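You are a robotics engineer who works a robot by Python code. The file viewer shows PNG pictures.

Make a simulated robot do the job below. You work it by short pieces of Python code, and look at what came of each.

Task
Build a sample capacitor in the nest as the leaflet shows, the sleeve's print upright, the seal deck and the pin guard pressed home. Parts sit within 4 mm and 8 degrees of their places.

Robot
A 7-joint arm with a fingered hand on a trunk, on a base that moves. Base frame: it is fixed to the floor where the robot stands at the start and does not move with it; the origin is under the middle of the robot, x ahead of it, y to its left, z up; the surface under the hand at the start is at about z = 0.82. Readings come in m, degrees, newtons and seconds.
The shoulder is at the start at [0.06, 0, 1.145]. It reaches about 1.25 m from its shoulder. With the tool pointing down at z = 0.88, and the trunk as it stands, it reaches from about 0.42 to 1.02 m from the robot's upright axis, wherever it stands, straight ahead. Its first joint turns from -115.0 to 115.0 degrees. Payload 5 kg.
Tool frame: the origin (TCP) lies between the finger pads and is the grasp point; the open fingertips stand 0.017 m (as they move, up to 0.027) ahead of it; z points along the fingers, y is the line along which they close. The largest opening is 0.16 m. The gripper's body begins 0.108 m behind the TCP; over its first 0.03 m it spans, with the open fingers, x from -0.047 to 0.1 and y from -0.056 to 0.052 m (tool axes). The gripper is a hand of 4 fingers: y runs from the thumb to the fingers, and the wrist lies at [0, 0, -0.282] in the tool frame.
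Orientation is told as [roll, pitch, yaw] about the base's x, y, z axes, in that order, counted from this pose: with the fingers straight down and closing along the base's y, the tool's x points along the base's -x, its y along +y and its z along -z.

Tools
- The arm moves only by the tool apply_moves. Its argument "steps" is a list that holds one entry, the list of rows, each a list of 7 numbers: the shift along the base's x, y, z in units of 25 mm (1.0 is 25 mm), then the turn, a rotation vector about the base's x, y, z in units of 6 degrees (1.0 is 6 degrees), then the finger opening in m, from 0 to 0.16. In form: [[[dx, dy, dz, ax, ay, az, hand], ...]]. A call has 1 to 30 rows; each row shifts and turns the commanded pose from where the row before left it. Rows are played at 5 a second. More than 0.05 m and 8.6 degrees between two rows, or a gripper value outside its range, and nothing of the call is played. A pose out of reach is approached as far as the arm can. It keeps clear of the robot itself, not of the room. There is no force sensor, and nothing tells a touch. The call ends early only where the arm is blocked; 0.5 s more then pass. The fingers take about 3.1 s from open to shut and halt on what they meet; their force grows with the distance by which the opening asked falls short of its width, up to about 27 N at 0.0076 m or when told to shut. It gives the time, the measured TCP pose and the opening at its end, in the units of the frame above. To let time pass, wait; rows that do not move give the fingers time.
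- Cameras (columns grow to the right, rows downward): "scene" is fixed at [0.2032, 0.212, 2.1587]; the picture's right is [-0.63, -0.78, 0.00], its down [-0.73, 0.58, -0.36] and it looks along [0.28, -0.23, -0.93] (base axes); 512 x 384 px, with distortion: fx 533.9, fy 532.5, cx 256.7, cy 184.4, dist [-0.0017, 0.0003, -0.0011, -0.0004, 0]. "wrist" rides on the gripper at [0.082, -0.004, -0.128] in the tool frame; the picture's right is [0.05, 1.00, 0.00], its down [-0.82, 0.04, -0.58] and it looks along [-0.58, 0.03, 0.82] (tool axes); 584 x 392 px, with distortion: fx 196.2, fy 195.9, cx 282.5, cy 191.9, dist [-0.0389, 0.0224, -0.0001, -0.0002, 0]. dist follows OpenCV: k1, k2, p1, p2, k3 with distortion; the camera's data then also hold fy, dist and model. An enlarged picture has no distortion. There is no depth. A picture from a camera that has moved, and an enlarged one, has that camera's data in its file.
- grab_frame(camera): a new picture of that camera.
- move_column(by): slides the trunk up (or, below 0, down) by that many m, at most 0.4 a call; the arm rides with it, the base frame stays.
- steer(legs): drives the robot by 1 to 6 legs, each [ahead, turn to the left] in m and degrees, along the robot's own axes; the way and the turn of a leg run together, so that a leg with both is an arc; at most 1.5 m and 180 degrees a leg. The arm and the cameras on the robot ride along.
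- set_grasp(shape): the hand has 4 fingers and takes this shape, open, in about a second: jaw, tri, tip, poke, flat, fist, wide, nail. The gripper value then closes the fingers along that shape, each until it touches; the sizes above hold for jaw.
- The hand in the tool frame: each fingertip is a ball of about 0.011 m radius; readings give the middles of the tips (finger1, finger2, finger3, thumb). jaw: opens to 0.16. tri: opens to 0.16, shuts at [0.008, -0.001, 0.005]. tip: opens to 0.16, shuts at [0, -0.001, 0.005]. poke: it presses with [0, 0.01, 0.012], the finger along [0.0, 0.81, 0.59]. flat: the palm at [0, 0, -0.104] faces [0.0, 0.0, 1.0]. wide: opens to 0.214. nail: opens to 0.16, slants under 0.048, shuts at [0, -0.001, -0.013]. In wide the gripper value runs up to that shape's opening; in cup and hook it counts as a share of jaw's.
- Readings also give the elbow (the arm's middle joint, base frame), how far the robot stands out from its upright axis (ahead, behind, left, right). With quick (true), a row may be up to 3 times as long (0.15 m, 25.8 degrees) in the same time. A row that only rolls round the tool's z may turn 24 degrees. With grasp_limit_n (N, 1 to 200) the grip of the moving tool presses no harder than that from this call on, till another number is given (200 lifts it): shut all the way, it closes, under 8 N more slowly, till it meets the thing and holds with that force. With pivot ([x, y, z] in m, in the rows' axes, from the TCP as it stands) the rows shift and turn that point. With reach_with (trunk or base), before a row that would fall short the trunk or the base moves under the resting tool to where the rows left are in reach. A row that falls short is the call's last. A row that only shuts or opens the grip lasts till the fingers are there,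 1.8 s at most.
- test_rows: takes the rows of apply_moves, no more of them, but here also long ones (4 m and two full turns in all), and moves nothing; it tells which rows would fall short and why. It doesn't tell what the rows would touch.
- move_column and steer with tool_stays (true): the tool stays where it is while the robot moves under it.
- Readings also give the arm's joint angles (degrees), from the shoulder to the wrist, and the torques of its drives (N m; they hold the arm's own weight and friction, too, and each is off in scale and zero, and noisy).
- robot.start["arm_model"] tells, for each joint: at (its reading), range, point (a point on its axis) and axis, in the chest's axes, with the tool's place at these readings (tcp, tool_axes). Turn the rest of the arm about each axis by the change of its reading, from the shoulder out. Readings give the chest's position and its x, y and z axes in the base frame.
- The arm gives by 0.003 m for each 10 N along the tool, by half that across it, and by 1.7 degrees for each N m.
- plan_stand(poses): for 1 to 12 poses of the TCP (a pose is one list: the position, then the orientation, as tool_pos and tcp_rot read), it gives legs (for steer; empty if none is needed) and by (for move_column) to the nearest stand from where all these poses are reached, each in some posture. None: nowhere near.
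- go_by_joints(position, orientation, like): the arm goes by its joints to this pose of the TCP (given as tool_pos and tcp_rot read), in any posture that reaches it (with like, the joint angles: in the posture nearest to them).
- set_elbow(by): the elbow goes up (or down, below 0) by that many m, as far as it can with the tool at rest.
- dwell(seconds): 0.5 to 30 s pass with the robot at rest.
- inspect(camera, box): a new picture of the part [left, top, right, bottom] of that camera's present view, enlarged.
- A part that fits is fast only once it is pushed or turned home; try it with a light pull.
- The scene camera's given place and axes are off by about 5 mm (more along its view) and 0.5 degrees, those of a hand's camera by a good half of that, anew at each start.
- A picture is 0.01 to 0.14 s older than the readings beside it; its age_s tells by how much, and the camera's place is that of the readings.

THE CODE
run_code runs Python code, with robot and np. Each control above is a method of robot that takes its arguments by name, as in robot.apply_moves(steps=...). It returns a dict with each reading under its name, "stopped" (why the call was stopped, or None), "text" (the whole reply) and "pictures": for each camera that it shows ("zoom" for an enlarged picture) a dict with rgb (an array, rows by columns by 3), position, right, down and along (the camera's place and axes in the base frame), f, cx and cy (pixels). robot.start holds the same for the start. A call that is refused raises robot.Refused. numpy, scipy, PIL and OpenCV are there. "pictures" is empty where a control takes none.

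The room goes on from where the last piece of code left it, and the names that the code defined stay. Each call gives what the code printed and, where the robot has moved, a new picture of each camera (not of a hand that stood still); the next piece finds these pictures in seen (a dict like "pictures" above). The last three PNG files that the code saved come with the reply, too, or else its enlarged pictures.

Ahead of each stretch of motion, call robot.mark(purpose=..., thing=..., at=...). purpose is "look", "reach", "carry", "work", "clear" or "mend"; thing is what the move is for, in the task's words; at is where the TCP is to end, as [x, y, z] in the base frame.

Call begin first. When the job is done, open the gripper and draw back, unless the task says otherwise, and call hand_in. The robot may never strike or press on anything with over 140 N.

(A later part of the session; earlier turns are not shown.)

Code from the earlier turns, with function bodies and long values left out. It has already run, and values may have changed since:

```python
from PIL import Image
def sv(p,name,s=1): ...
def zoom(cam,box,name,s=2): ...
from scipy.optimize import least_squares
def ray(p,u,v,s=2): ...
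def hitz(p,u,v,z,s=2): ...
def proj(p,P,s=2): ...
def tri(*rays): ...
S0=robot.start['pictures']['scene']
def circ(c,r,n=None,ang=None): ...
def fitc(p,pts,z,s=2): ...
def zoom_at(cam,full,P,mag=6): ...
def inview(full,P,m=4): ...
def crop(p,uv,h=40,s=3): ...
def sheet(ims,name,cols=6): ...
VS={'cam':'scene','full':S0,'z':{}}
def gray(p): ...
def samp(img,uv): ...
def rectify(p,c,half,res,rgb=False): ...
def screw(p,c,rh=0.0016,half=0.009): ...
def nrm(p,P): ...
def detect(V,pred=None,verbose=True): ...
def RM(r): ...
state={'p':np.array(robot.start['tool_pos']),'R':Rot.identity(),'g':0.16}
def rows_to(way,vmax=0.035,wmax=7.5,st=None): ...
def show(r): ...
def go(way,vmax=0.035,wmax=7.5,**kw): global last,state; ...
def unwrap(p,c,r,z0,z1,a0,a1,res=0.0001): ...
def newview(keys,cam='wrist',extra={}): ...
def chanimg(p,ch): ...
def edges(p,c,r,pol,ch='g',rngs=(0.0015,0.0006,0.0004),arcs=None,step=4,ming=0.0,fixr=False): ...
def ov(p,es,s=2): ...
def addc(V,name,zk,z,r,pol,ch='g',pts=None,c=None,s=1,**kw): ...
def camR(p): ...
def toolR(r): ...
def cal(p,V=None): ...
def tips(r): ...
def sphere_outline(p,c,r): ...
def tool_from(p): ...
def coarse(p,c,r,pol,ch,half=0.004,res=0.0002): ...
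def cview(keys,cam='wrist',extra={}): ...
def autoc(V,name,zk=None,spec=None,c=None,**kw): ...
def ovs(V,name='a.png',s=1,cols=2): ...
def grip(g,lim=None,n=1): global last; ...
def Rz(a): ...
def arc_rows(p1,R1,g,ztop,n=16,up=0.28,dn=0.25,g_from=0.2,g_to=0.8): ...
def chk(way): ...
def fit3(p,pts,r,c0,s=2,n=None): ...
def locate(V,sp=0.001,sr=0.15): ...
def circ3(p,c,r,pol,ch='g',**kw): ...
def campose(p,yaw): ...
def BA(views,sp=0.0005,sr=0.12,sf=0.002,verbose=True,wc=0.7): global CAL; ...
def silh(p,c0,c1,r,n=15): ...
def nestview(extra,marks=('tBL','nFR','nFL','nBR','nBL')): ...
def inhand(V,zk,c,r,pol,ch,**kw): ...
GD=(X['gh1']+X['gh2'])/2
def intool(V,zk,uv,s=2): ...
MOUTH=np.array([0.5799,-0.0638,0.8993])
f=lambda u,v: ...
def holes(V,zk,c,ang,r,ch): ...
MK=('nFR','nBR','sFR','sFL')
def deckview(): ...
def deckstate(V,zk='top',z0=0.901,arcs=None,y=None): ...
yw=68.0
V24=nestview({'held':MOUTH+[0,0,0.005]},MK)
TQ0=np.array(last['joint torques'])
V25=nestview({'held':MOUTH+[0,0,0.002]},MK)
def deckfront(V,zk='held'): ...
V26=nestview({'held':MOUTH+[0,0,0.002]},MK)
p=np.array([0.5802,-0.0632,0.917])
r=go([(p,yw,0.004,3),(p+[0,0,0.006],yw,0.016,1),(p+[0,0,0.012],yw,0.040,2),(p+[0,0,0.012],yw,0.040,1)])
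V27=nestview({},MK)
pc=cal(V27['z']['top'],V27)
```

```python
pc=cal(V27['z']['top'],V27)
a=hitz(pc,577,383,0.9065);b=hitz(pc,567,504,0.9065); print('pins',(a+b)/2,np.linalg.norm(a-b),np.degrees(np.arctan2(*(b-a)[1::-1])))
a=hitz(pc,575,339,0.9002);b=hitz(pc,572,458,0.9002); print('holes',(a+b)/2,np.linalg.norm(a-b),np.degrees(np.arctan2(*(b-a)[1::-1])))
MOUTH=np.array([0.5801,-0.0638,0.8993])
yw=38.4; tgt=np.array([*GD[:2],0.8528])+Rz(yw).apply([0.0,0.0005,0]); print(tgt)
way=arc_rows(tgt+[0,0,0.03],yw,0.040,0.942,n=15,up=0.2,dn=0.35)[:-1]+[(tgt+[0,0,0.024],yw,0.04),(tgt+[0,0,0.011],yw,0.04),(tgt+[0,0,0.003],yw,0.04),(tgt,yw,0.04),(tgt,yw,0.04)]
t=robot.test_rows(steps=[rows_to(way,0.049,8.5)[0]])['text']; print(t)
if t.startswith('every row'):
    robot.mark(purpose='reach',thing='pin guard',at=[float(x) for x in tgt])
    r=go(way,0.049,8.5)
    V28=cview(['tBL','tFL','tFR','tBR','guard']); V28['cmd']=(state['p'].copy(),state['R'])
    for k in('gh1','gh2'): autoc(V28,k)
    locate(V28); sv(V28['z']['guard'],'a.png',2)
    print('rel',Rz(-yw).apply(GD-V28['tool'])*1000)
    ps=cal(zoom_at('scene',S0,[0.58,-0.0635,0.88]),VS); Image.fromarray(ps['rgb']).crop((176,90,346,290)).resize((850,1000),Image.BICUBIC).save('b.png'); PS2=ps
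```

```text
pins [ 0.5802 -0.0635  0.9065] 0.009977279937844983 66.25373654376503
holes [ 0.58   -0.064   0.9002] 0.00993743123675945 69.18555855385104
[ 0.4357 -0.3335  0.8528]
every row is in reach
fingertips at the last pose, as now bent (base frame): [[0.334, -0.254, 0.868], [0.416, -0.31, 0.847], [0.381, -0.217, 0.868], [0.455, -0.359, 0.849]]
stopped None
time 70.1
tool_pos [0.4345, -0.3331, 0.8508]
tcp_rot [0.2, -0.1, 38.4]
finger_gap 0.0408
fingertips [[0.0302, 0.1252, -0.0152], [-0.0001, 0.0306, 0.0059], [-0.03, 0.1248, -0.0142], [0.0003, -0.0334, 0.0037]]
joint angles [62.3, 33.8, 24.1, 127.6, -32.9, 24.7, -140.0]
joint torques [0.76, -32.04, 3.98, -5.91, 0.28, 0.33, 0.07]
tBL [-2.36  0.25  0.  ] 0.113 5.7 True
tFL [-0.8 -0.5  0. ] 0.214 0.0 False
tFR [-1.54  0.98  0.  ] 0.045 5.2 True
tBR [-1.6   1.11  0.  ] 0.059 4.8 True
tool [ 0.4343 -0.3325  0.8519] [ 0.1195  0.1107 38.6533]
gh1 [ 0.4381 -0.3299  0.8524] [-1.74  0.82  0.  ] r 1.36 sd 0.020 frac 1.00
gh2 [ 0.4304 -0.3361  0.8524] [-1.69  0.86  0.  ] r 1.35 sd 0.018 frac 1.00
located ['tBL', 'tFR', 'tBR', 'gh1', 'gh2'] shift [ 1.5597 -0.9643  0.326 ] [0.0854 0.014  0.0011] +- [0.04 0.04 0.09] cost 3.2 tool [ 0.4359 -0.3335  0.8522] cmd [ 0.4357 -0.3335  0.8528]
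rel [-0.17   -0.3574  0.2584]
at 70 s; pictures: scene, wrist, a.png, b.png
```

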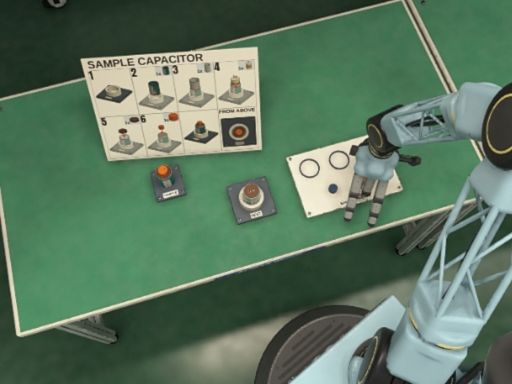

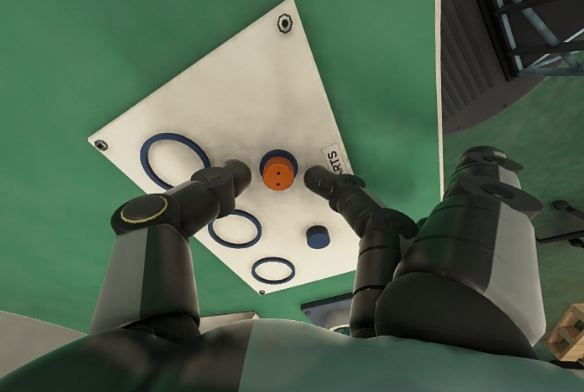

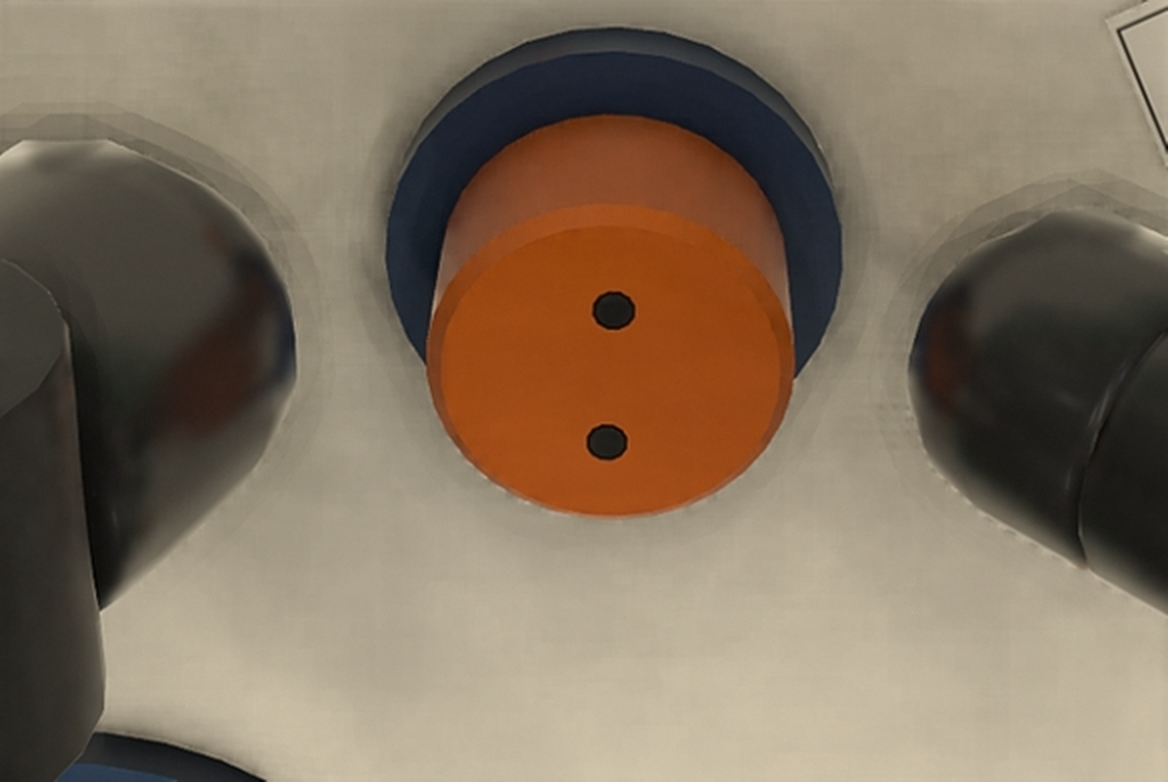

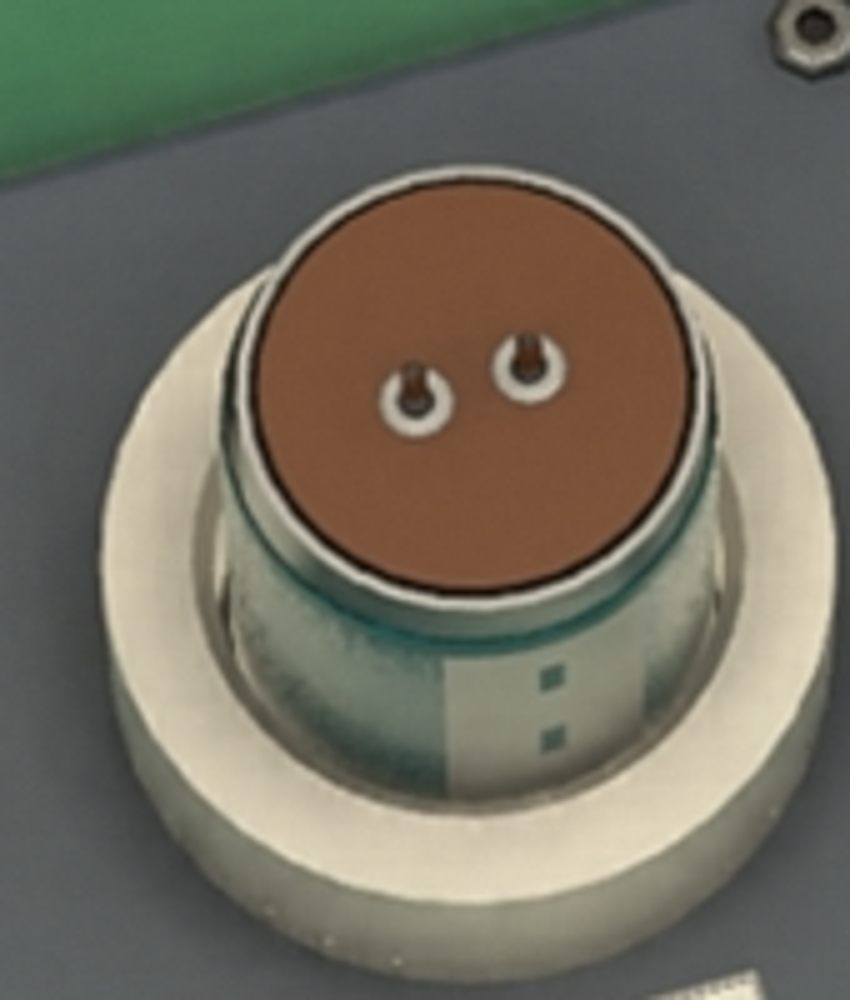

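```python
r=grip(0.0,8)
V29=cview(['tBL','tFR','tBR','guard']); V29['cmd']=(state['p'].copy(),state['R'])
locate(V29); sv(V29['z']['guard'],'a.png',2)
m,an,_=holes(V29,'guard',GD,38.4,0.00135,'r'); GREL=Rz(-yw).apply(m-V29['tool']); print('rel',GREL*1000)
e=edges(PS2,MOUTH,0.01987,-1,'g',rngs=(0.0006,0.0004)); print('can',e['c'],e['r'],e['frac'])
e=edges(PS2,MOUTH+[0,0,0.0003],0.01819,-1,'r',rngs=(0.0006,0.0004)); print('deck',e['c'],e['r'],e['frac'])
pc=cal(V27['z']['top'],V27)
A=tri(ray(pc,577,383),ray(PS2,*f(527,341),1)); B=tri(ray(pc,567,504),ray(PS2,*f(414,371),1)); print(A,B)
```

```text
stopped None
time 71.8
tool_pos [0.4346, -0.3331, 0.8509]
tcp_rot [0.1, -0.1, 38.4]
finger_gap 0.0217
fingertips [[0.0299, 0.1147, -0.0066], [0.0006, 0.0209, 0.0061], [-0.0296, 0.1147, -0.0064], [0.0001, -0.0221, 0.0042]]
joint angles [62.3, 33.8, 24.1, 127.6, -32.9, 24.7, -140.0]
joint torques [0.86, -31.46, 3.76, -5.46, 0.27, 0.24, 0.13]
tBL [-2.3   0.28  0.  ] 0.095 5.7 True
tFR [-1.54  0.96  0.  ] 0.048 5.3 True
tBR [-1.58  1.09  0.  ] 0.056 4.7 True
tool [ 0.4344 -0.3326  0.8519] [ 0.1069  0.1177 38.6629]
located ['tBL', 'tFR', 'tBR'] shift [ 1.476  -0.9629  0.0206] [ 0.0399 -0.1147  0.0066] +- [0.1  0.06 0.29] cost 2.6 tool [ 0.4359 -0.3336  0.852 ] cmd [ 0.4357 -0.3335  0.8528]
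holes mid [ 0.4358 -0.3336  0.8524] sep 9.98 ang 38.4 [np.float64(0.017), np.float64(0.017)]
rel [-0.1305  0.0376  0.4748]
can [ 0.5802 -0.0637  0.8993] 0.02001856830449983 0.9555555555555556
deck [ 0.5802 -0.0637  0.8996] 0.018191125690605166 1.0
(array([ 0.5782, -0.0682,  0.9068]), [0.0001, 0.0001]) (array([ 0.5822, -0.0591,  0.9067]), [0.0, 0.0])
at 72 s; pictures: scene, wrist, a.png
```

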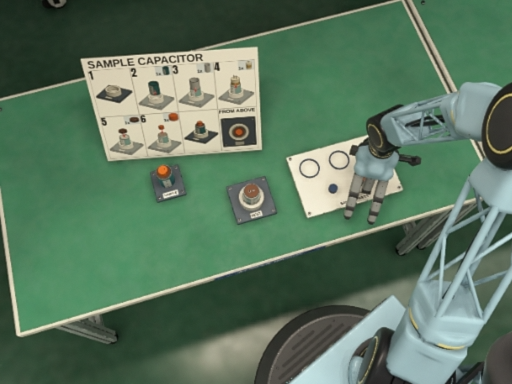

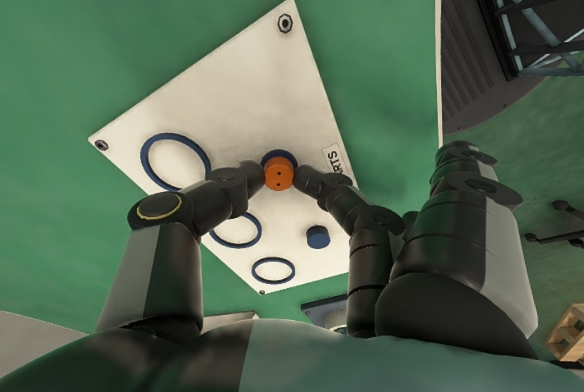

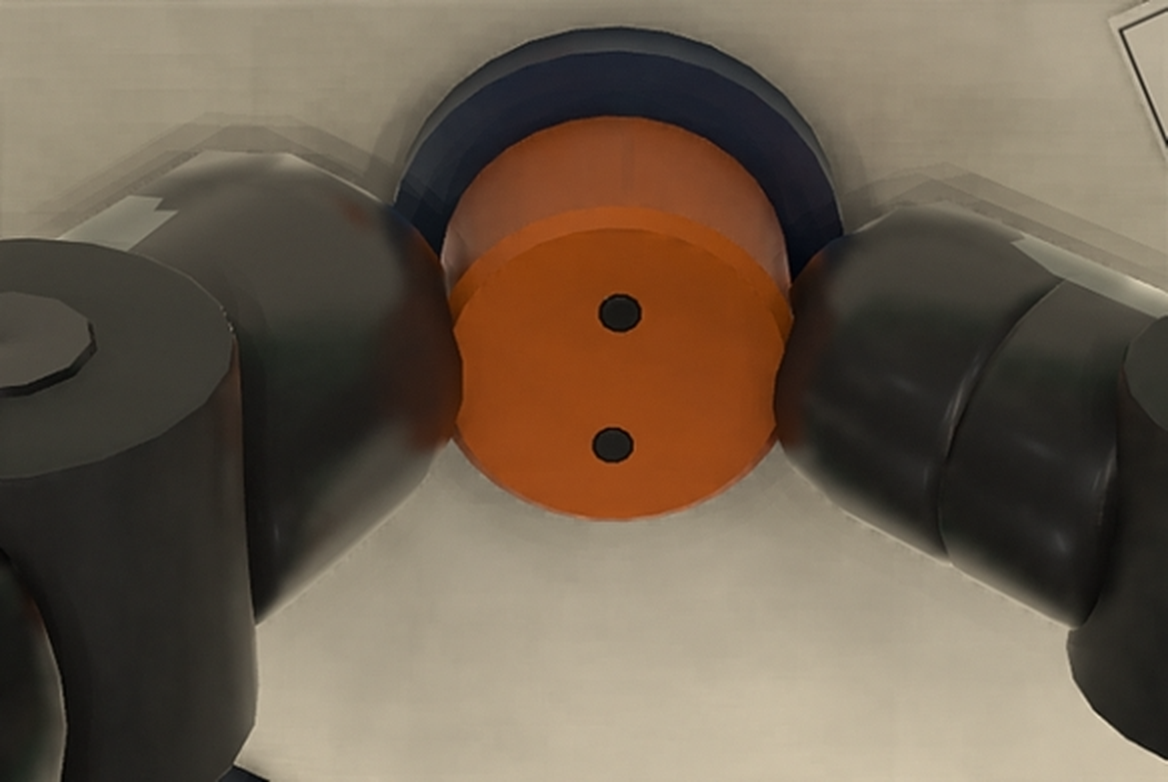

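```python
PINS=np.array([0.5802,-0.0636,0.9067]); yw=66.8
robot.mark(purpose='carry',thing='pin guard',at=[0.5813,-0.063,0.916])
way=arc_rows([0.5813,-0.0630,0.9238],yw,0.0,0.95,n=20,up=0.3,dn=0.22); way.append(way[-1])
r=go(way,0.049,8.5)
def guardview(z=None):
    V=nestview({},MK); y=state['R'].as_euler('xyz',degrees=True)[2]
    V['z']['held']=zoom_at('wrist',cal(V['full'],V),V['tool']+[0,0,-0.012] if z is None else [0.58,-0.0637,z-0.008],6)
    c=V['tool']+Rz(y).apply([-0.00015,0,0.0003]) if z is None else np.array([0.5802,-0.0637,z])
    m,an,hs=holes(V,'held',c,y,0.00135,'r'); print('rel',Rz(-y).apply(m-V['tool'])*1000,'off pins',(m-PINS)*1000)
    pc=cal(V['z']['held'],V); sv(pc,'a.png',2)
    e=edges(pc,MOUTH,0.01987,1,'g',rngs=(0.0006,0.0004),arcs=[(y+135,y+228)],step=3,fixr=True); print('can rim',e['c'],e['frac'],e['sd'])
    V['m']=m; return V
V30=guardview()
```

```text
stopped None
time 76.2
tool_pos [0.5804, -0.0637, 0.9233]
tcp_rot [0.0, -0.1, 66.9]
finger_gap 0.0214
fingertips [[0.0302, 0.0951, 0.0041], [0.0006, 0.0209, 0.0061], [-0.0302, 0.0955, 0.005], [0.0001, -0.0221, 0.0042]]
joint angles [39.4, 30.6, 38.9, 124.0, -33.1, 35.9, -133.6]
joint torques [0.7, -29.84, 5.12, -7.31, 0.23, 0.2, 0.13]
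nFR [-1.52  0.5   0.  ] 0.037 3.4 True
nBR [-1.78  0.59  0.  ] 0.046 3.9 True
sFR [-1.62 -0.04  0.  ] 0.063 4.7 True
sFL [-1.49 -0.27  0.  ] 0.068 4.1 True
tool [ 0.5792 -0.063   0.923 ] [-0.0443  0.0755 66.8324]
nest [ 0.5791 -0.0628  0.8573] [-1.61  0.46  0.  ] r 31.92 sd 0.076 frac 1.00
located ['nFR', 'nBR', 'sFR', 'sFL', 'nest'] shift [ 1.5718 -0.5237  0.401 ] [-0.01    0.0265  0.1109] +- [0.16 0.13 0.18] cost 3.2 tool [ 0.5808 -0.0635  0.9234] cmd [ 0.5813 -0.063   0.9238]
holes mid [ 0.5807 -0.0635  0.9237] sep 10.00 ang 66.6 [np.float64(0.019), np.float64(0.026)]
rel [-0.0291  0.0475  0.3   ] off pins [ 0.4971  0.0888 16.9893]
can rim [ 0.5801 -0.0637  0.8993] 1.0 0.039956762349337774
at 76 s; pictures: scene, wrist, a.png
```

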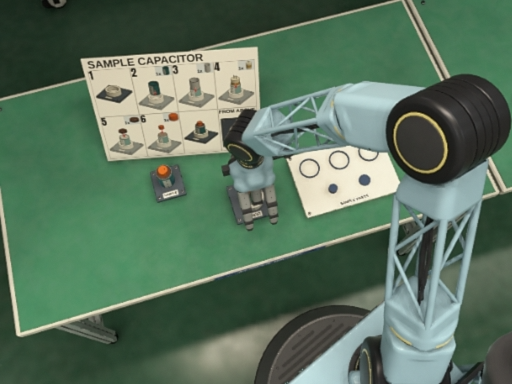

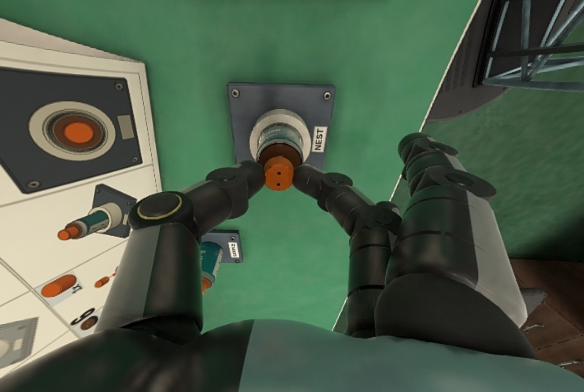

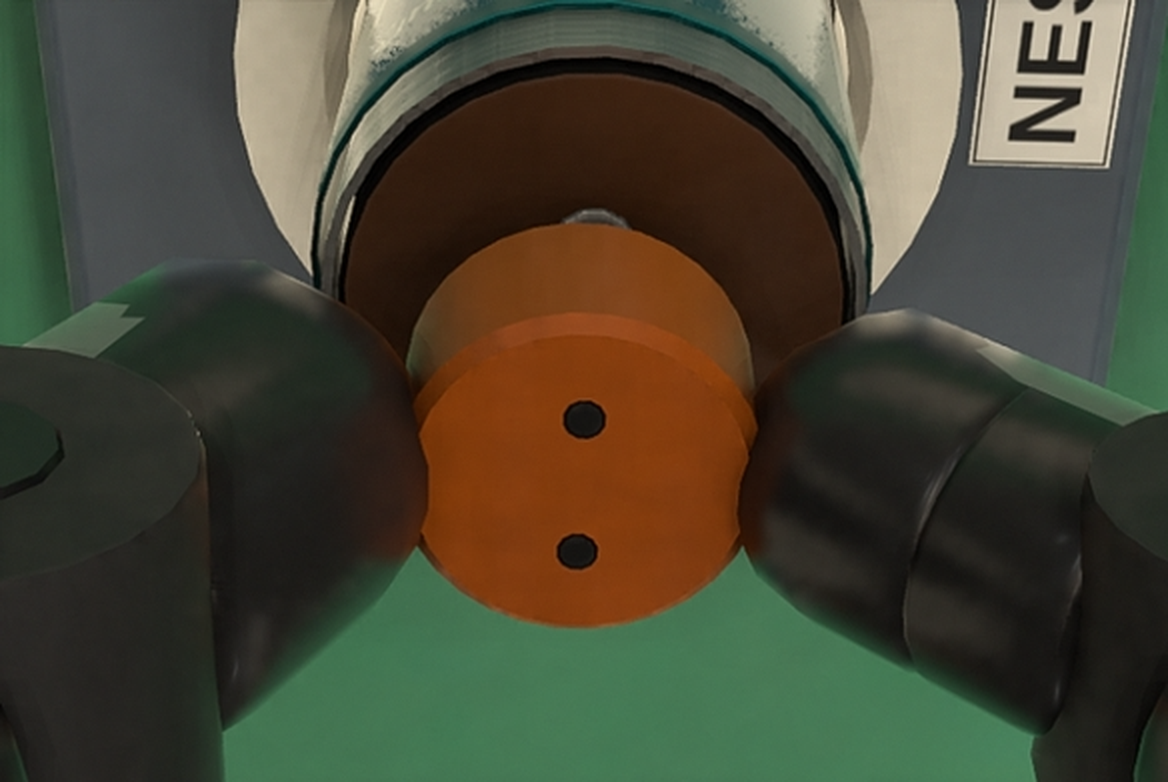

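```python
p=state['p']+[-0.0002,-0.0001,-0.0027]
r=go([(p,yw,0.0,2),(p,yw,0.0,1)])
V31=guardview()
```

```text
stopped None
time 77.0
tool_pos [0.582, -0.063, 0.9203]
tcp_rot [0.0, -0.1, 66.9]
finger_gap 0.0214
fingertips [[0.0302, 0.0951, 0.0041], [0.0006, 0.0209, 0.0061], [-0.0302, 0.0955, 0.005], [0.0001, -0.0221, 0.0042]]
joint angles [39.2, 30.9, 38.6, 124.0, -33.4, 35.7, -133.4]
joint torques [0.76, -29.8, 5.62, -7.13, 0.3, 0.27, 0.09]
nFR [-0.56  0.3   0.  ] 0.045 3.5 True
nBR [-0.93  0.5   0.  ] 0.043 3.9 True
sFR [-1.   -0.28  0.  ] 0.059 4.6 True
sFL [-0.83 -0.41  0.  ] 0.065 4.1 True
tool [ 0.5802 -0.0634  0.9203] [-0.0615  0.0724 66.8481]
nest [ 0.5799 -0.063   0.8573] [-0.75  0.29  0.  ] r 31.91 sd 0.069 frac 1.00
located ['nFR', 'nBR', 'sFR', 'sFL', 'nest'] shift [ 0.7027 -0.4204  0.6461] [-0.0251  0.0377  0.0746] +- [0.15 0.13 0.18] cost 2.6 tool [ 0.5809 -0.0638  0.9209] cmd [ 0.5811 -0.0631  0.9211]
holes mid [ 0.5808 -0.0638  0.9212] sep 10.00 ang 66.6 [np.float64(0.018), np.float64(0.026)]
rel [-0.0308  0.0537  0.3   ] off pins [ 0.6385 -0.2081 14.5373]
can rim [ 0.5801 -0.0638  0.8993] 1.0 0.0333086547257637
at 77 s; pictures: scene, wrist, a.png
```

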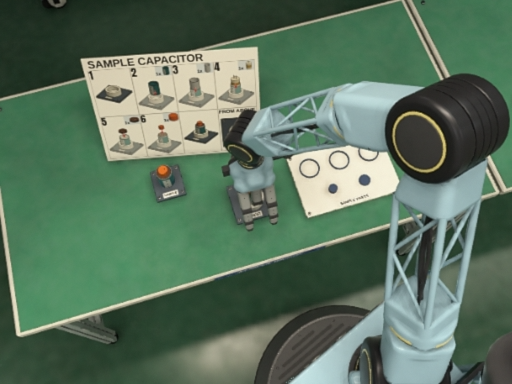

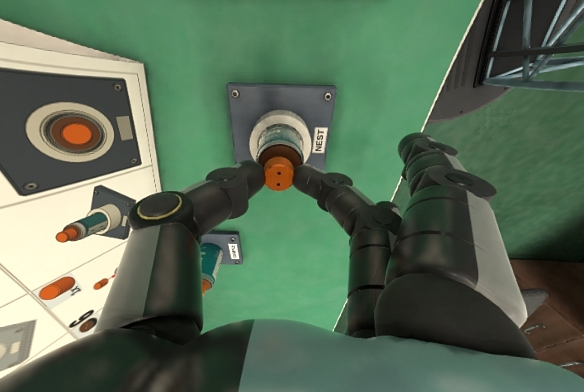

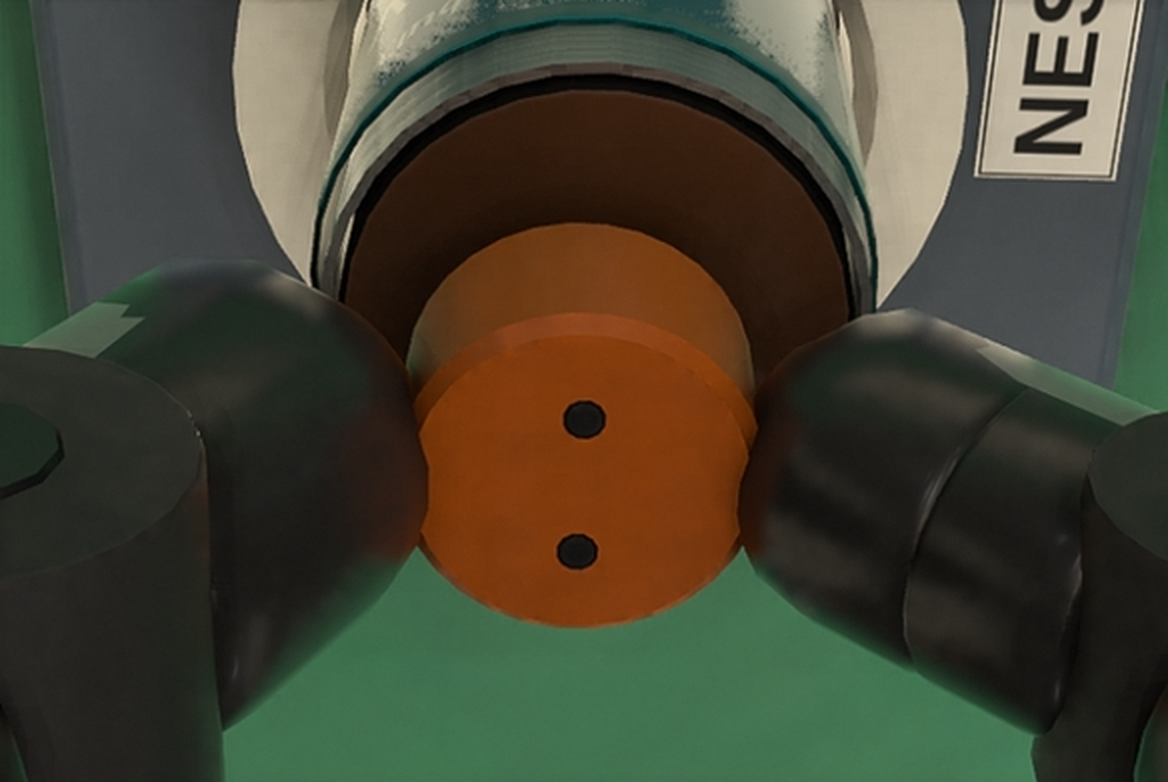

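```python
p=state['p']+[-0.0006,0.0002,-0.0004]; p2=p+[0,0,-0.0046]
r=go([(p,yw,0.0,1),(p,yw,0.0,1),(p2,yw,0.0,3),(p2,yw,0.0,1)])
V32=guardview()
```

```text
stopped None
time 78.2
tool_pos [0.5795, -0.0624, 0.9162]
tcp_rot [0.0, 0.0, 66.9]
finger_gap 0.0214
fingertips [[0.0302, 0.0951, 0.0041], [0.0006, 0.0209, 0.0061], [-0.0302, 0.0955, 0.005], [0.0001, -0.0221, 0.0042]]
joint angles [38.7, 31.3, 38.1, 124.2, -34.0, 35.2, -132.8]
joint torques [0.48, -29.62, 5.1, -7.29, 0.26, 0.19, 0.13]
nFR [-1.69  0.88  0.  ] 0.045 3.3 True
nBR [-1.41  0.97  0.  ] 0.044 3.9 True
sFR [-1.1   1.59  0.  ] 0.077 4.4 True
sFL [-0.97  1.8   0.  ] 0.082 3.9 True
tool [ 0.5789 -0.0623  0.9168] [-0.0289  0.1112 66.961 ]
nest [ 0.5792 -0.0621  0.8573] [-1.49  1.16  0.  ] r 32.13 sd 0.071 frac 1.00
located ['nFR', 'nBR', 'sFR', 'sFL', 'nest'] shift [ 1.6534 -0.7841 -0.7322] [-0.0143  0.0258 -0.0169] +- [0.14 0.12 0.18] cost 3.2 tool [ 0.5806 -0.0631  0.9161] cmd [ 0.5805 -0.0629  0.9161]
holes mid [ 0.5805 -0.0631  0.9164] sep 9.98 ang 66.6 [np.float64(0.014), np.float64(0.024)]
rel [-0.0377  0.075   0.3   ] off pins [0.3139 0.5333 9.7063]
can rim [ 0.5802 -0.0638  0.8993] 1.0 0.03650664443638289
at 78 s; pictures: scene, wrist, a.png
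```

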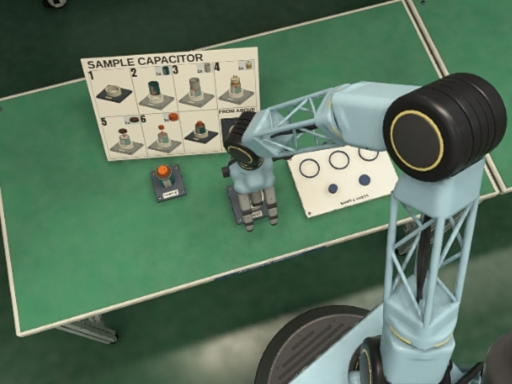

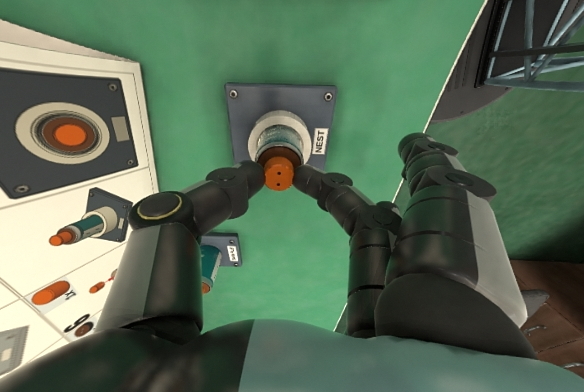

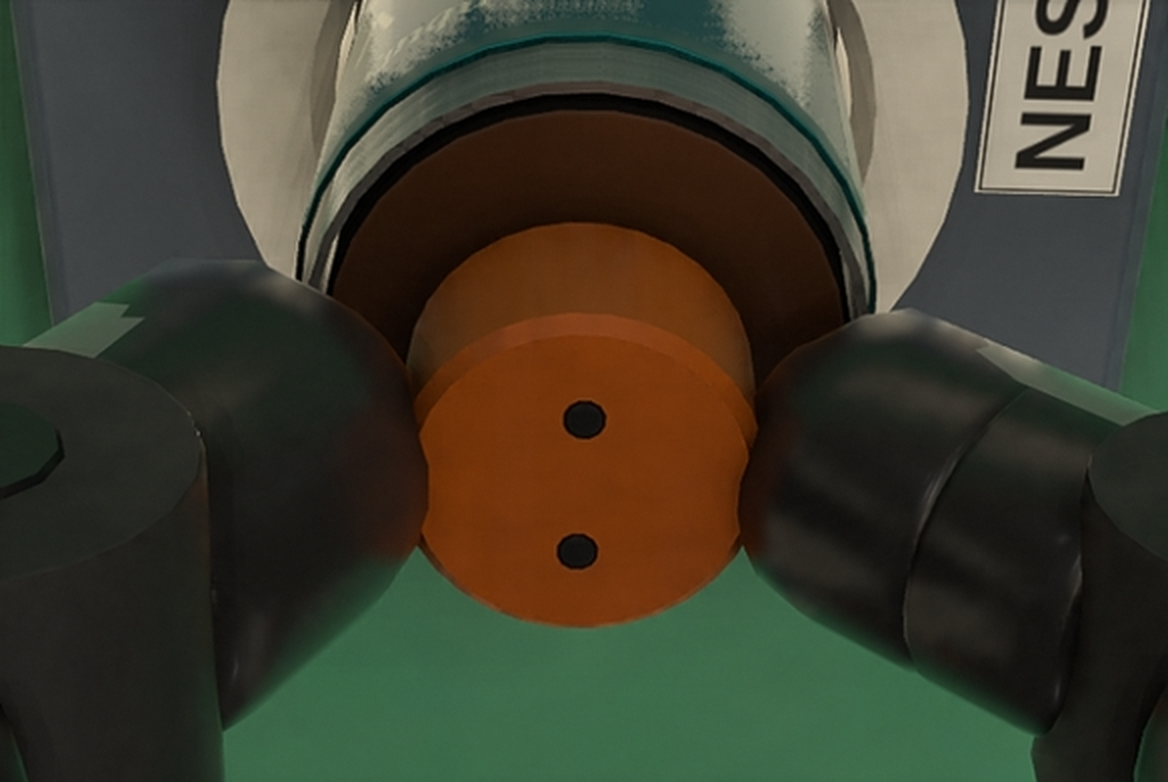

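```python
p=state['p']+[-0.0003,-0.0005,-0.0008]
r=go([(p,yw+0.7,0.0,1),(p,yw+0.7,0.0,1)]); yw+=0.7
V33=guardview()
r=grip(0.032)
V34=guardview(0.916)
def guardtop(V):
    pc=cal(V['z']['held'],V); y=state['R'].as_euler('xyz',degrees=True)[2]
    er=edges(pc,MOUTH,0.01987,1,'g',rngs=(0.0006,0.0003),arcs=[(y+135,y+225)],step=3,fixr=True)
    o=pc['position']; d=V['m']-o; u=d[:2]/np.linalg.norm(d[:2]); k=((er['c']-o)[:2]@u)/(d[:2]@u); P=o+k*d
    print('guard top if coaxial',P,'over rim %.2f'%((P[2]-MOUTH[2])*1000))
guardtop(V33);guardtop(V34)
```

```text
stopped None
time 78.8
tool_pos [0.5796, -0.0645, 0.9153]
tcp_rot [0.0, 0.1, 67.3]
finger_gap 0.0214
fingertips [[0.0302, 0.0951, 0.0041], [0.0006, 0.0209, 0.0061], [-0.0302, 0.0955, 0.005], [0.0001, -0.0221, 0.0042]]
joint angles [38.8, 31.3, 38.1, 124.4, -34.2, 35.0, -133.2]
joint torques [0.4, -29.35, 4.66, -6.68, 0.26, 0.25, 0.14]
nFR [-0.78 -0.36  0.  ] 0.047 3.2 True
nBR [-0.8  -0.17  0.  ] 0.042 3.9 True
sFR [-1.13 -0.47  0.  ] 0.046 4.5 True
sFL [-1.18 -0.71  0.  ] 0.098 3.9 True
tool [ 0.5784 -0.0638  0.9148] [-0.0282  0.1878 67.4755]
nest [ 0.5799 -0.0634  0.8573] [-0.76 -0.15  0.  ] r 32.02 sd 0.070 frac 0.95
located ['nFR', 'nBR', 'sFR', 'sFL', 'nest'] shift [0.7741 0.1801 0.0048] [ 0.0674 -0.0253 -0.0216] +- [0.14 0.12 0.18] cost 2.2 tool [ 0.5792 -0.0636  0.9148] cmd [ 0.5802 -0.0634  0.9153]
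holes mid [ 0.5791 -0.0635  0.9151] sep 10.03 ang 67.2 [np.float64(0.018), np.float64(0.017)]
rel [0.0596 0.0361 0.3   ] off pins [-1.0532  0.0577  8.4343]
can rim [ 0.5799 -0.0638  0.8993] 1.0 0.029281034871383862
stopped None
time 80.3
tool_pos [0.5795, -0.0646, 0.915]
tcp_rot [0.0, 0.1, 67.3]
finger_gap 0.0316
fingertips [[0.0294, 0.1152, -0.007], [0.0, 0.0257, 0.006], [-0.0298, 0.1166, -0.0092], [-0.0001, -0.0276, 0.0044]]
joint angles [38.8, 31.3, 38.1, 124.4, -34.2, 35.0, -133.2]
joint torques [0.97, -29.37, 5.38, -7.36, 0.28, 0.3, 0.06]
nFR [-0.69 -0.36  0.  ] 0.044 3.4 True
nBR [-0.71 -0.15  0.  ] 0.044 3.9 True
sFR [-1.09 -0.51  0.  ] 0.054 4.5 True
sFL [-1.13 -0.73  0.  ] 0.108 3.7 True
tool [ 0.5783 -0.0638  0.9145] [ 0.0002  0.1901 67.4658]
nest [ 0.58   -0.0636  0.8573] [-0.71 -0.29  0.  ] r 31.93 sd 0.065 frac 0.97
located ['nFR', 'nBR', 'sFR', 'sFL', 'nest'] shift [0.6906 0.2251 0.1502] [ 0.033  -0.0202 -0.0268] +- [0.14 0.12 0.17] cost 1.5 tool [ 0.579  -0.0636  0.9147] cmd [ 0.5802 -0.0634  0.9153]
holes mid [ 0.5795 -0.0638  0.916 ] sep 9.97 ang 66.5 [np.float64(0.015), np.float64(0.018)]
rel [-0.0902 -0.5326  1.3211] off pins [-0.7163 -0.2382  9.3   ]
can rim [ 0.58   -0.0638  0.8993] 1.0 0.03817094914345053
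guard top if coaxial [ 0.5791 -0.0635  0.9151] over rim 15.84
guard top if coaxial [ 0.5796 -0.0636  0.9156] over rim 16.28
at 80 s; pictures: scene, wrist, a.png
```

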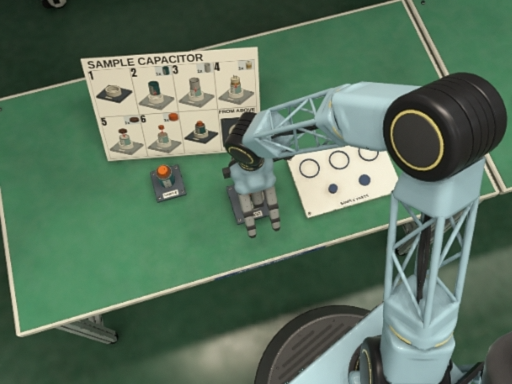

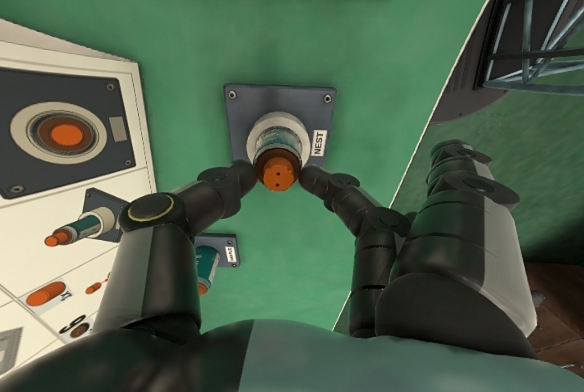

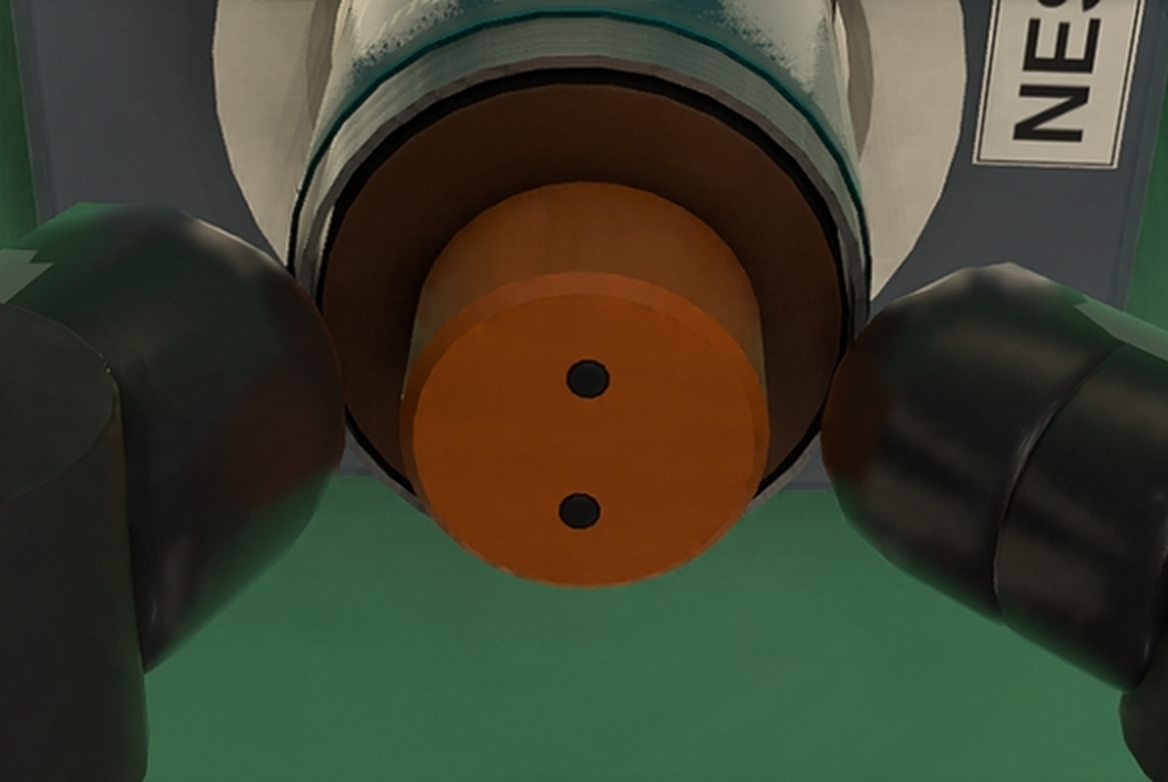

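```python
robot.mark(purpose='work',thing='pin guard',at=[0.5797,-0.0631,0.922])
p=np.array([0.5799,-0.0631,0.935])
r=go([(p-[0,0,0.012],yw,0.032,1),(p-[0,0,0.003],yw,0.028,1),(p,yw,0.018,1)],grasp_limit_n=200)
r=grip(0.0005)
TQ0=np.array(last['joint torques'])
V35=nestview({'held':MOUTH+[0,0,0.012]},MK); sv(V35['z']['held'],'a.png',2)
print('pinch centre',V35['tool']+toolR(last)@((np.array(last['fingertips'][1])+last['fingertips'][3])/2))
```

```text
stopped None
time 81.4
tool_pos [0.5788, -0.0635, 0.9341]
tcp_rot [-0.1, 0.1, 67.3]
finger_gap 0.0217
fingertips [[0.0308, 0.1245, -0.0151], [-0.0003, 0.0188, 0.0045], [-0.0297, 0.1241, -0.0142], [0.0004, -0.022, 0.0042]]
joint angles [40.4, 29.6, 40.0, 124.0, -32.2, 36.9, -134.9]
joint torques [1.25, -27.66, 5.55, -7.36, 0.27, 0.19, 0.09]
stopped None
time 82.7
tool_pos [0.5789, -0.0635, 0.9339]
tcp_rot [0.0, 0.1, 67.3]
finger_gap 0.0
fingertips [[0.0298, 0.1196, -0.0114], [0.0001, 0.0068, 0.0057], [-0.0303, 0.1216, -0.013], [-0.0005, -0.0093, 0.0045]]
joint angles [40.4, 29.7, 40.0, 124.0, -32.2, 36.9, -134.9]
joint torques [0.92, -28.81, 5.25, -7.4, 0.34, 0.28, 0.07]
nFR [-0.58 -0.11  0.  ] 0.05 3.6 True
nBR [-0.8   0.29  0.  ] 0.046 4.0 True
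sFR [-0.85  0.29  0.  ] 0.062 4.6 True
sFL [-0.86  0.32  0.  ] 0.062 4.3 True
tool [ 0.5786 -0.0638  0.9334] [-0.104   0.0142 67.4879]
nest [ 0.5798 -0.0633  0.8573] [-0.82 -0.    0.  ] r 31.92 sd 0.061 frac 1.00
located ['nFR', 'nBR', 'sFR', 'sFL', 'nest'] shift [ 0.9437 -0.0084  0.4396] [-0.0785  0.1264 -0.0538] +- [0.18 0.15 0.2 ] cost 2.9 tool [ 0.5795 -0.0638  0.9338] cmd [ 0.5799 -0.0631  0.935 ]
pinch centre [ 0.5807 -0.0641  0.9287]
at 83 s; pictures: scene, wrist, a.png
```

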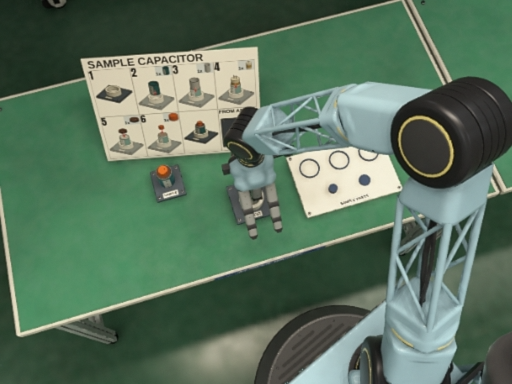

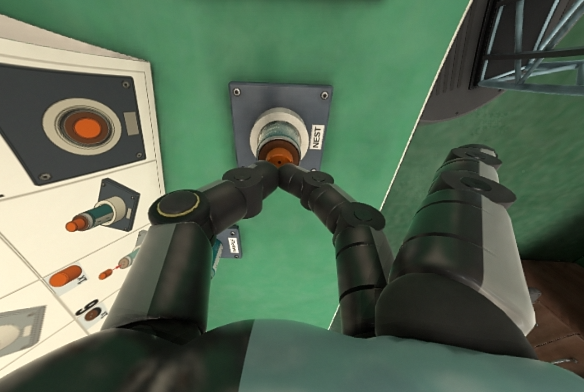

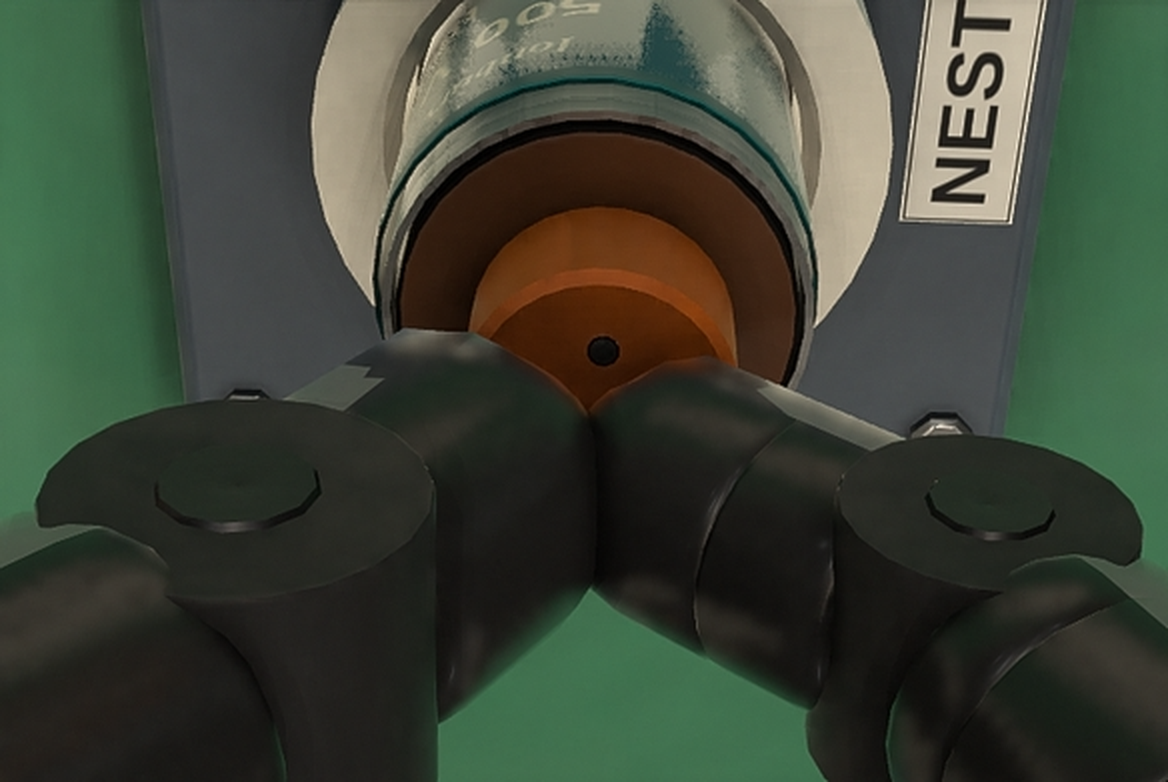

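```python
p=state['p']+[-0.0012,0.0005,-0.003]; p2=np.array([p[0]-0.0005,p[1]+0.0002,0.9205])
r=go([(p,yw,0.0005,1),(p2,yw,0.0005,5),(p2,yw,0.0005,2)])
print('dtorque',np.array(r['joint torques'])-TQ0)
V36=nestview({'held':MOUTH+[0,0,0.012]},MK); sv(V36['z']['held'],'a.png',2)
def guardfront(V,zk='held'):
    pc=cal(V['z'][zk],V); y=state['R'].as_euler('xyz',degrees=True)[2]
    er=edges(pc,MOUTH,0.01987,1,'g',rngs=(0.0006,0.0003),arcs=[(y+135,y+225)],step=3,fixr=True)
    c0=np.array([*er['c'][:2],0.915])-0.005*np.array([np.cos(np.radians(y)),np.sin(np.radians(y)),0])
    e=edges(pc,coarse(pc,c0,0.00135,1,'r',half=0.002,res=0.0001),0.00135,1,'r',rngs=(0.0005,0.0003),step=15)
    o=pc['position']; d=e['c']-o; u=d[:2]/np.linalg.norm(d[:2]); k=(((er['c']-o)[:2]@u)-0.005)/(d[:2]@u); P=o+k*d
    print('can',er['c'],'guard top over rim %.2f'%((P[2]-MOUTH[2])*1000),round(e['sd'],3))
guardfront(V34);guardfront(V35);guardfront(V36)
```

```text
stopped None
time 84.7
tool_pos [0.579, -0.0629, 0.927]
tcp_rot [-0.5, 0.1, 67.4]
finger_gap 0.0
fingertips [[0.03, 0.0957, 0.0055], [0.0001, 0.0068, 0.0057], [-0.0298, 0.0939, 0.0051], [-0.0001, -0.0092, 0.0034]]
joint angles [39.8, 29.9, 39.3, 124.4, -33.0, 35.8, -134.1]
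joint torques [1.09, -18.95, 2.44, -2.59, 0.39, 0.36, 0.04]
dtorque [ 0.17  9.86 -2.81  4.81  0.05  0.08 -0.03]
nFR [-0.66  0.05  0.  ] 0.043 3.5 True
nBR [-0.6   0.19  0.  ] 0.043 4.0 True
sFR [-0.53  0.16  0.  ] 0.059 4.5 True
sFL [-0.6  0.1  0. ] 0.067 4.2 True
tool [ 0.5781 -0.063   0.9289] [-0.4952  0.0917 67.4438]
nest [ 0.5801 -0.0631  0.8573] [-0.59  0.15  0.  ] r 31.97 sd 0.069 frac 1.00
located ['nFR', 'nBR', 'sFR', 'sFL', 'nest'] shift [ 0.6722 -0.0666 -0.1356] [0.0086 0.0196 0.0054] +- [0.16 0.14 0.19] cost 1.5 tool [ 0.5787 -0.0631  0.9288] cmd [ 0.5782 -0.0624  0.9205]
can [ 0.58   -0.0638  0.8993] guard top over rim 16.28 0.016
can [ 0.58   -0.0638  0.8993] guard top over rim 16.15 0.024
can [ 0.5798 -0.0632  0.8993] guard top over rim 13.79 0.027
at 85 s; pictures: scene, wrist, a.png
```

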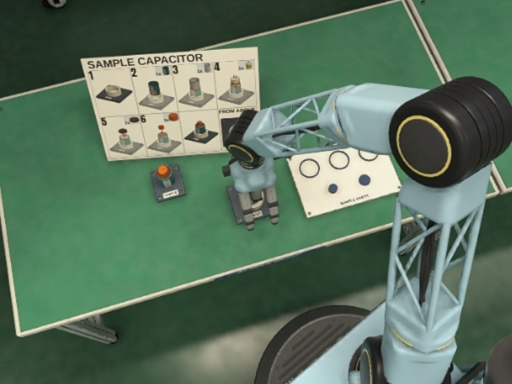

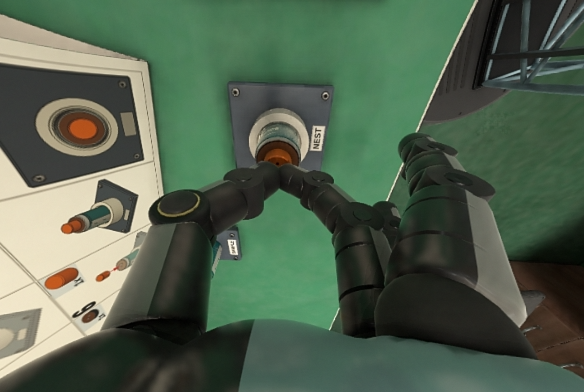

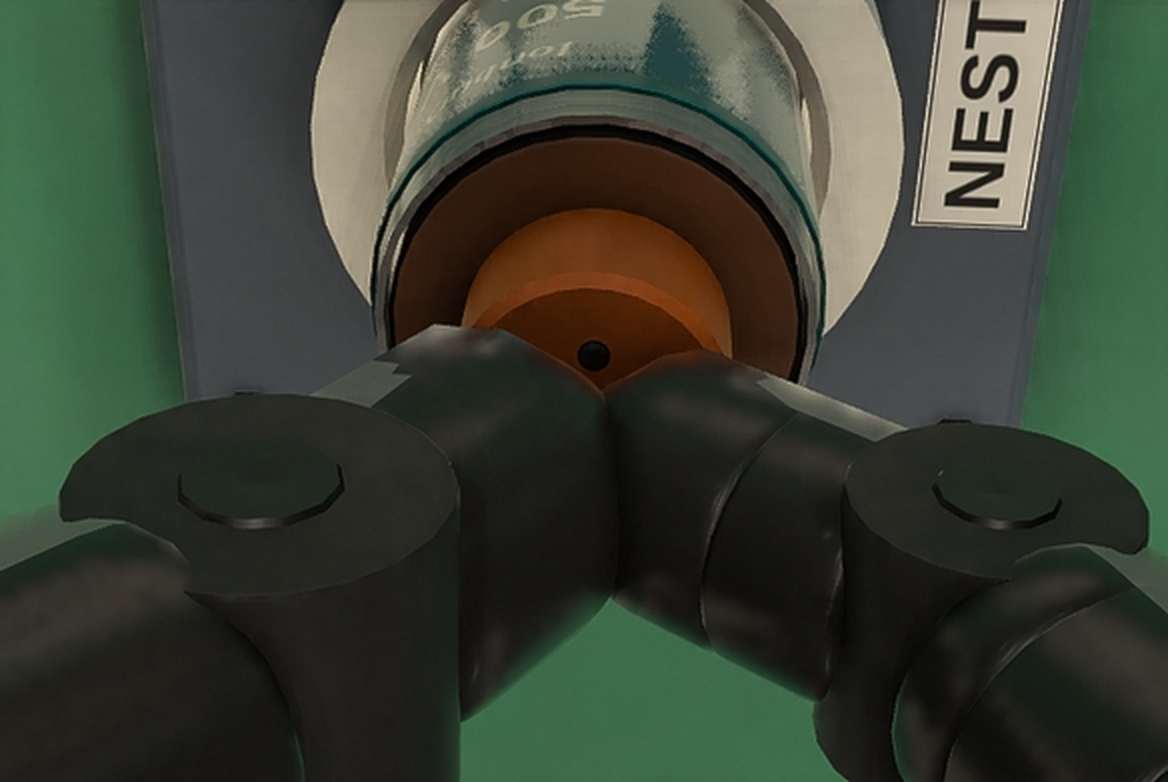

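```python
p=np.array([0.5796,-0.0630,0.935])
r=go([(p,yw,0.0005,4)])
r=grip(0.033)
V37=guardview(0.914); guardtop(V37); guardfront(V37); deckfront(V37)
```

```text
stopped None
time 85.9
tool_pos [0.5779, -0.0633, 0.9347]
tcp_rot [-0.1, 0.1, 67.3]
finger_gap 0.0
fingertips [[0.0293, 0.0941, 0.005], [0.0001, 0.0068, 0.0057], [-0.0298, 0.0939, 0.0051], [-0.0001, -0.0092, 0.0034]]
joint angles [40.5, 29.5, 40.1, 124.1, -32.1, 36.9, -134.9]
joint torques [0.73, -27.87, 5.5, -7.81, 0.31, 0.31, 0.09]
stopped None
time 87.2
tool_pos [0.5792, -0.0632, 0.9351]
tcp_rot [0.0, 0.1, 67.3]
finger_gap 0.0324
fingertips [[0.0303, 0.1232, -0.0135], [-0.0001, 0.0271, 0.0066], [-0.0301, 0.1244, -0.0156], [0.0007, -0.0287, 0.0044]]
joint angles [40.6, 29.5, 40.2, 124.1, -32.0, 37.0, -135.0]
joint torques [0.75, -28.56, 5.24, -7.49, 0.22, 0.24, 0.16]
nFR [-0.87 -0.46  0.  ] 0.049 3.6 True
nBR [-1.12 -0.11  0.  ] 0.038 4.1 True
sFR [-1.61 -0.89  0.  ] 0.055 4.4 True
sFL [-1.87 -1.34  0.  ] 0.066 4.1 True
tool [ 0.5777 -0.0636  0.9346] [-0.0755  0.2069 67.4566]
nest [ 0.5796 -0.0636  0.8573] [-1.07 -0.37  0.  ] r 31.86 sd 0.059 frac 0.97
located ['nFR', 'nBR', 'sFR', 'sFL', 'nest'] shift [0.9926 0.1099 0.6809] [ 0.0658  0.0066 -0.0197] +- [0.18 0.15 0.2 ] cost 2.8 tool [ 0.5787 -0.0635  0.9353] cmd [ 0.5796 -0.063   0.935 ]
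holes mid [ 0.5798 -0.0636  0.914 ] sep 10.02 ang 66.3 [np.float64(0.013), np.float64(0.018)]
rel [  0.3134  -1.0974 -21.2793] off pins [-0.3835 -0.0009  7.3   ]
can rim [ 0.5799 -0.0639  0.8993] 1.0 0.040715680328939415
guard top if coaxial [ 0.5797 -0.0638  0.9144] over rim 15.08
can [ 0.5799 -0.0639  0.8993] guard top over rim 15.09 0.012
can rim [ 0.5799 -0.0639  0.8993] 1.0 deck front over rim (mm) 0.68 1.0
at 87 s; pictures: scene, wrist, a.png
```

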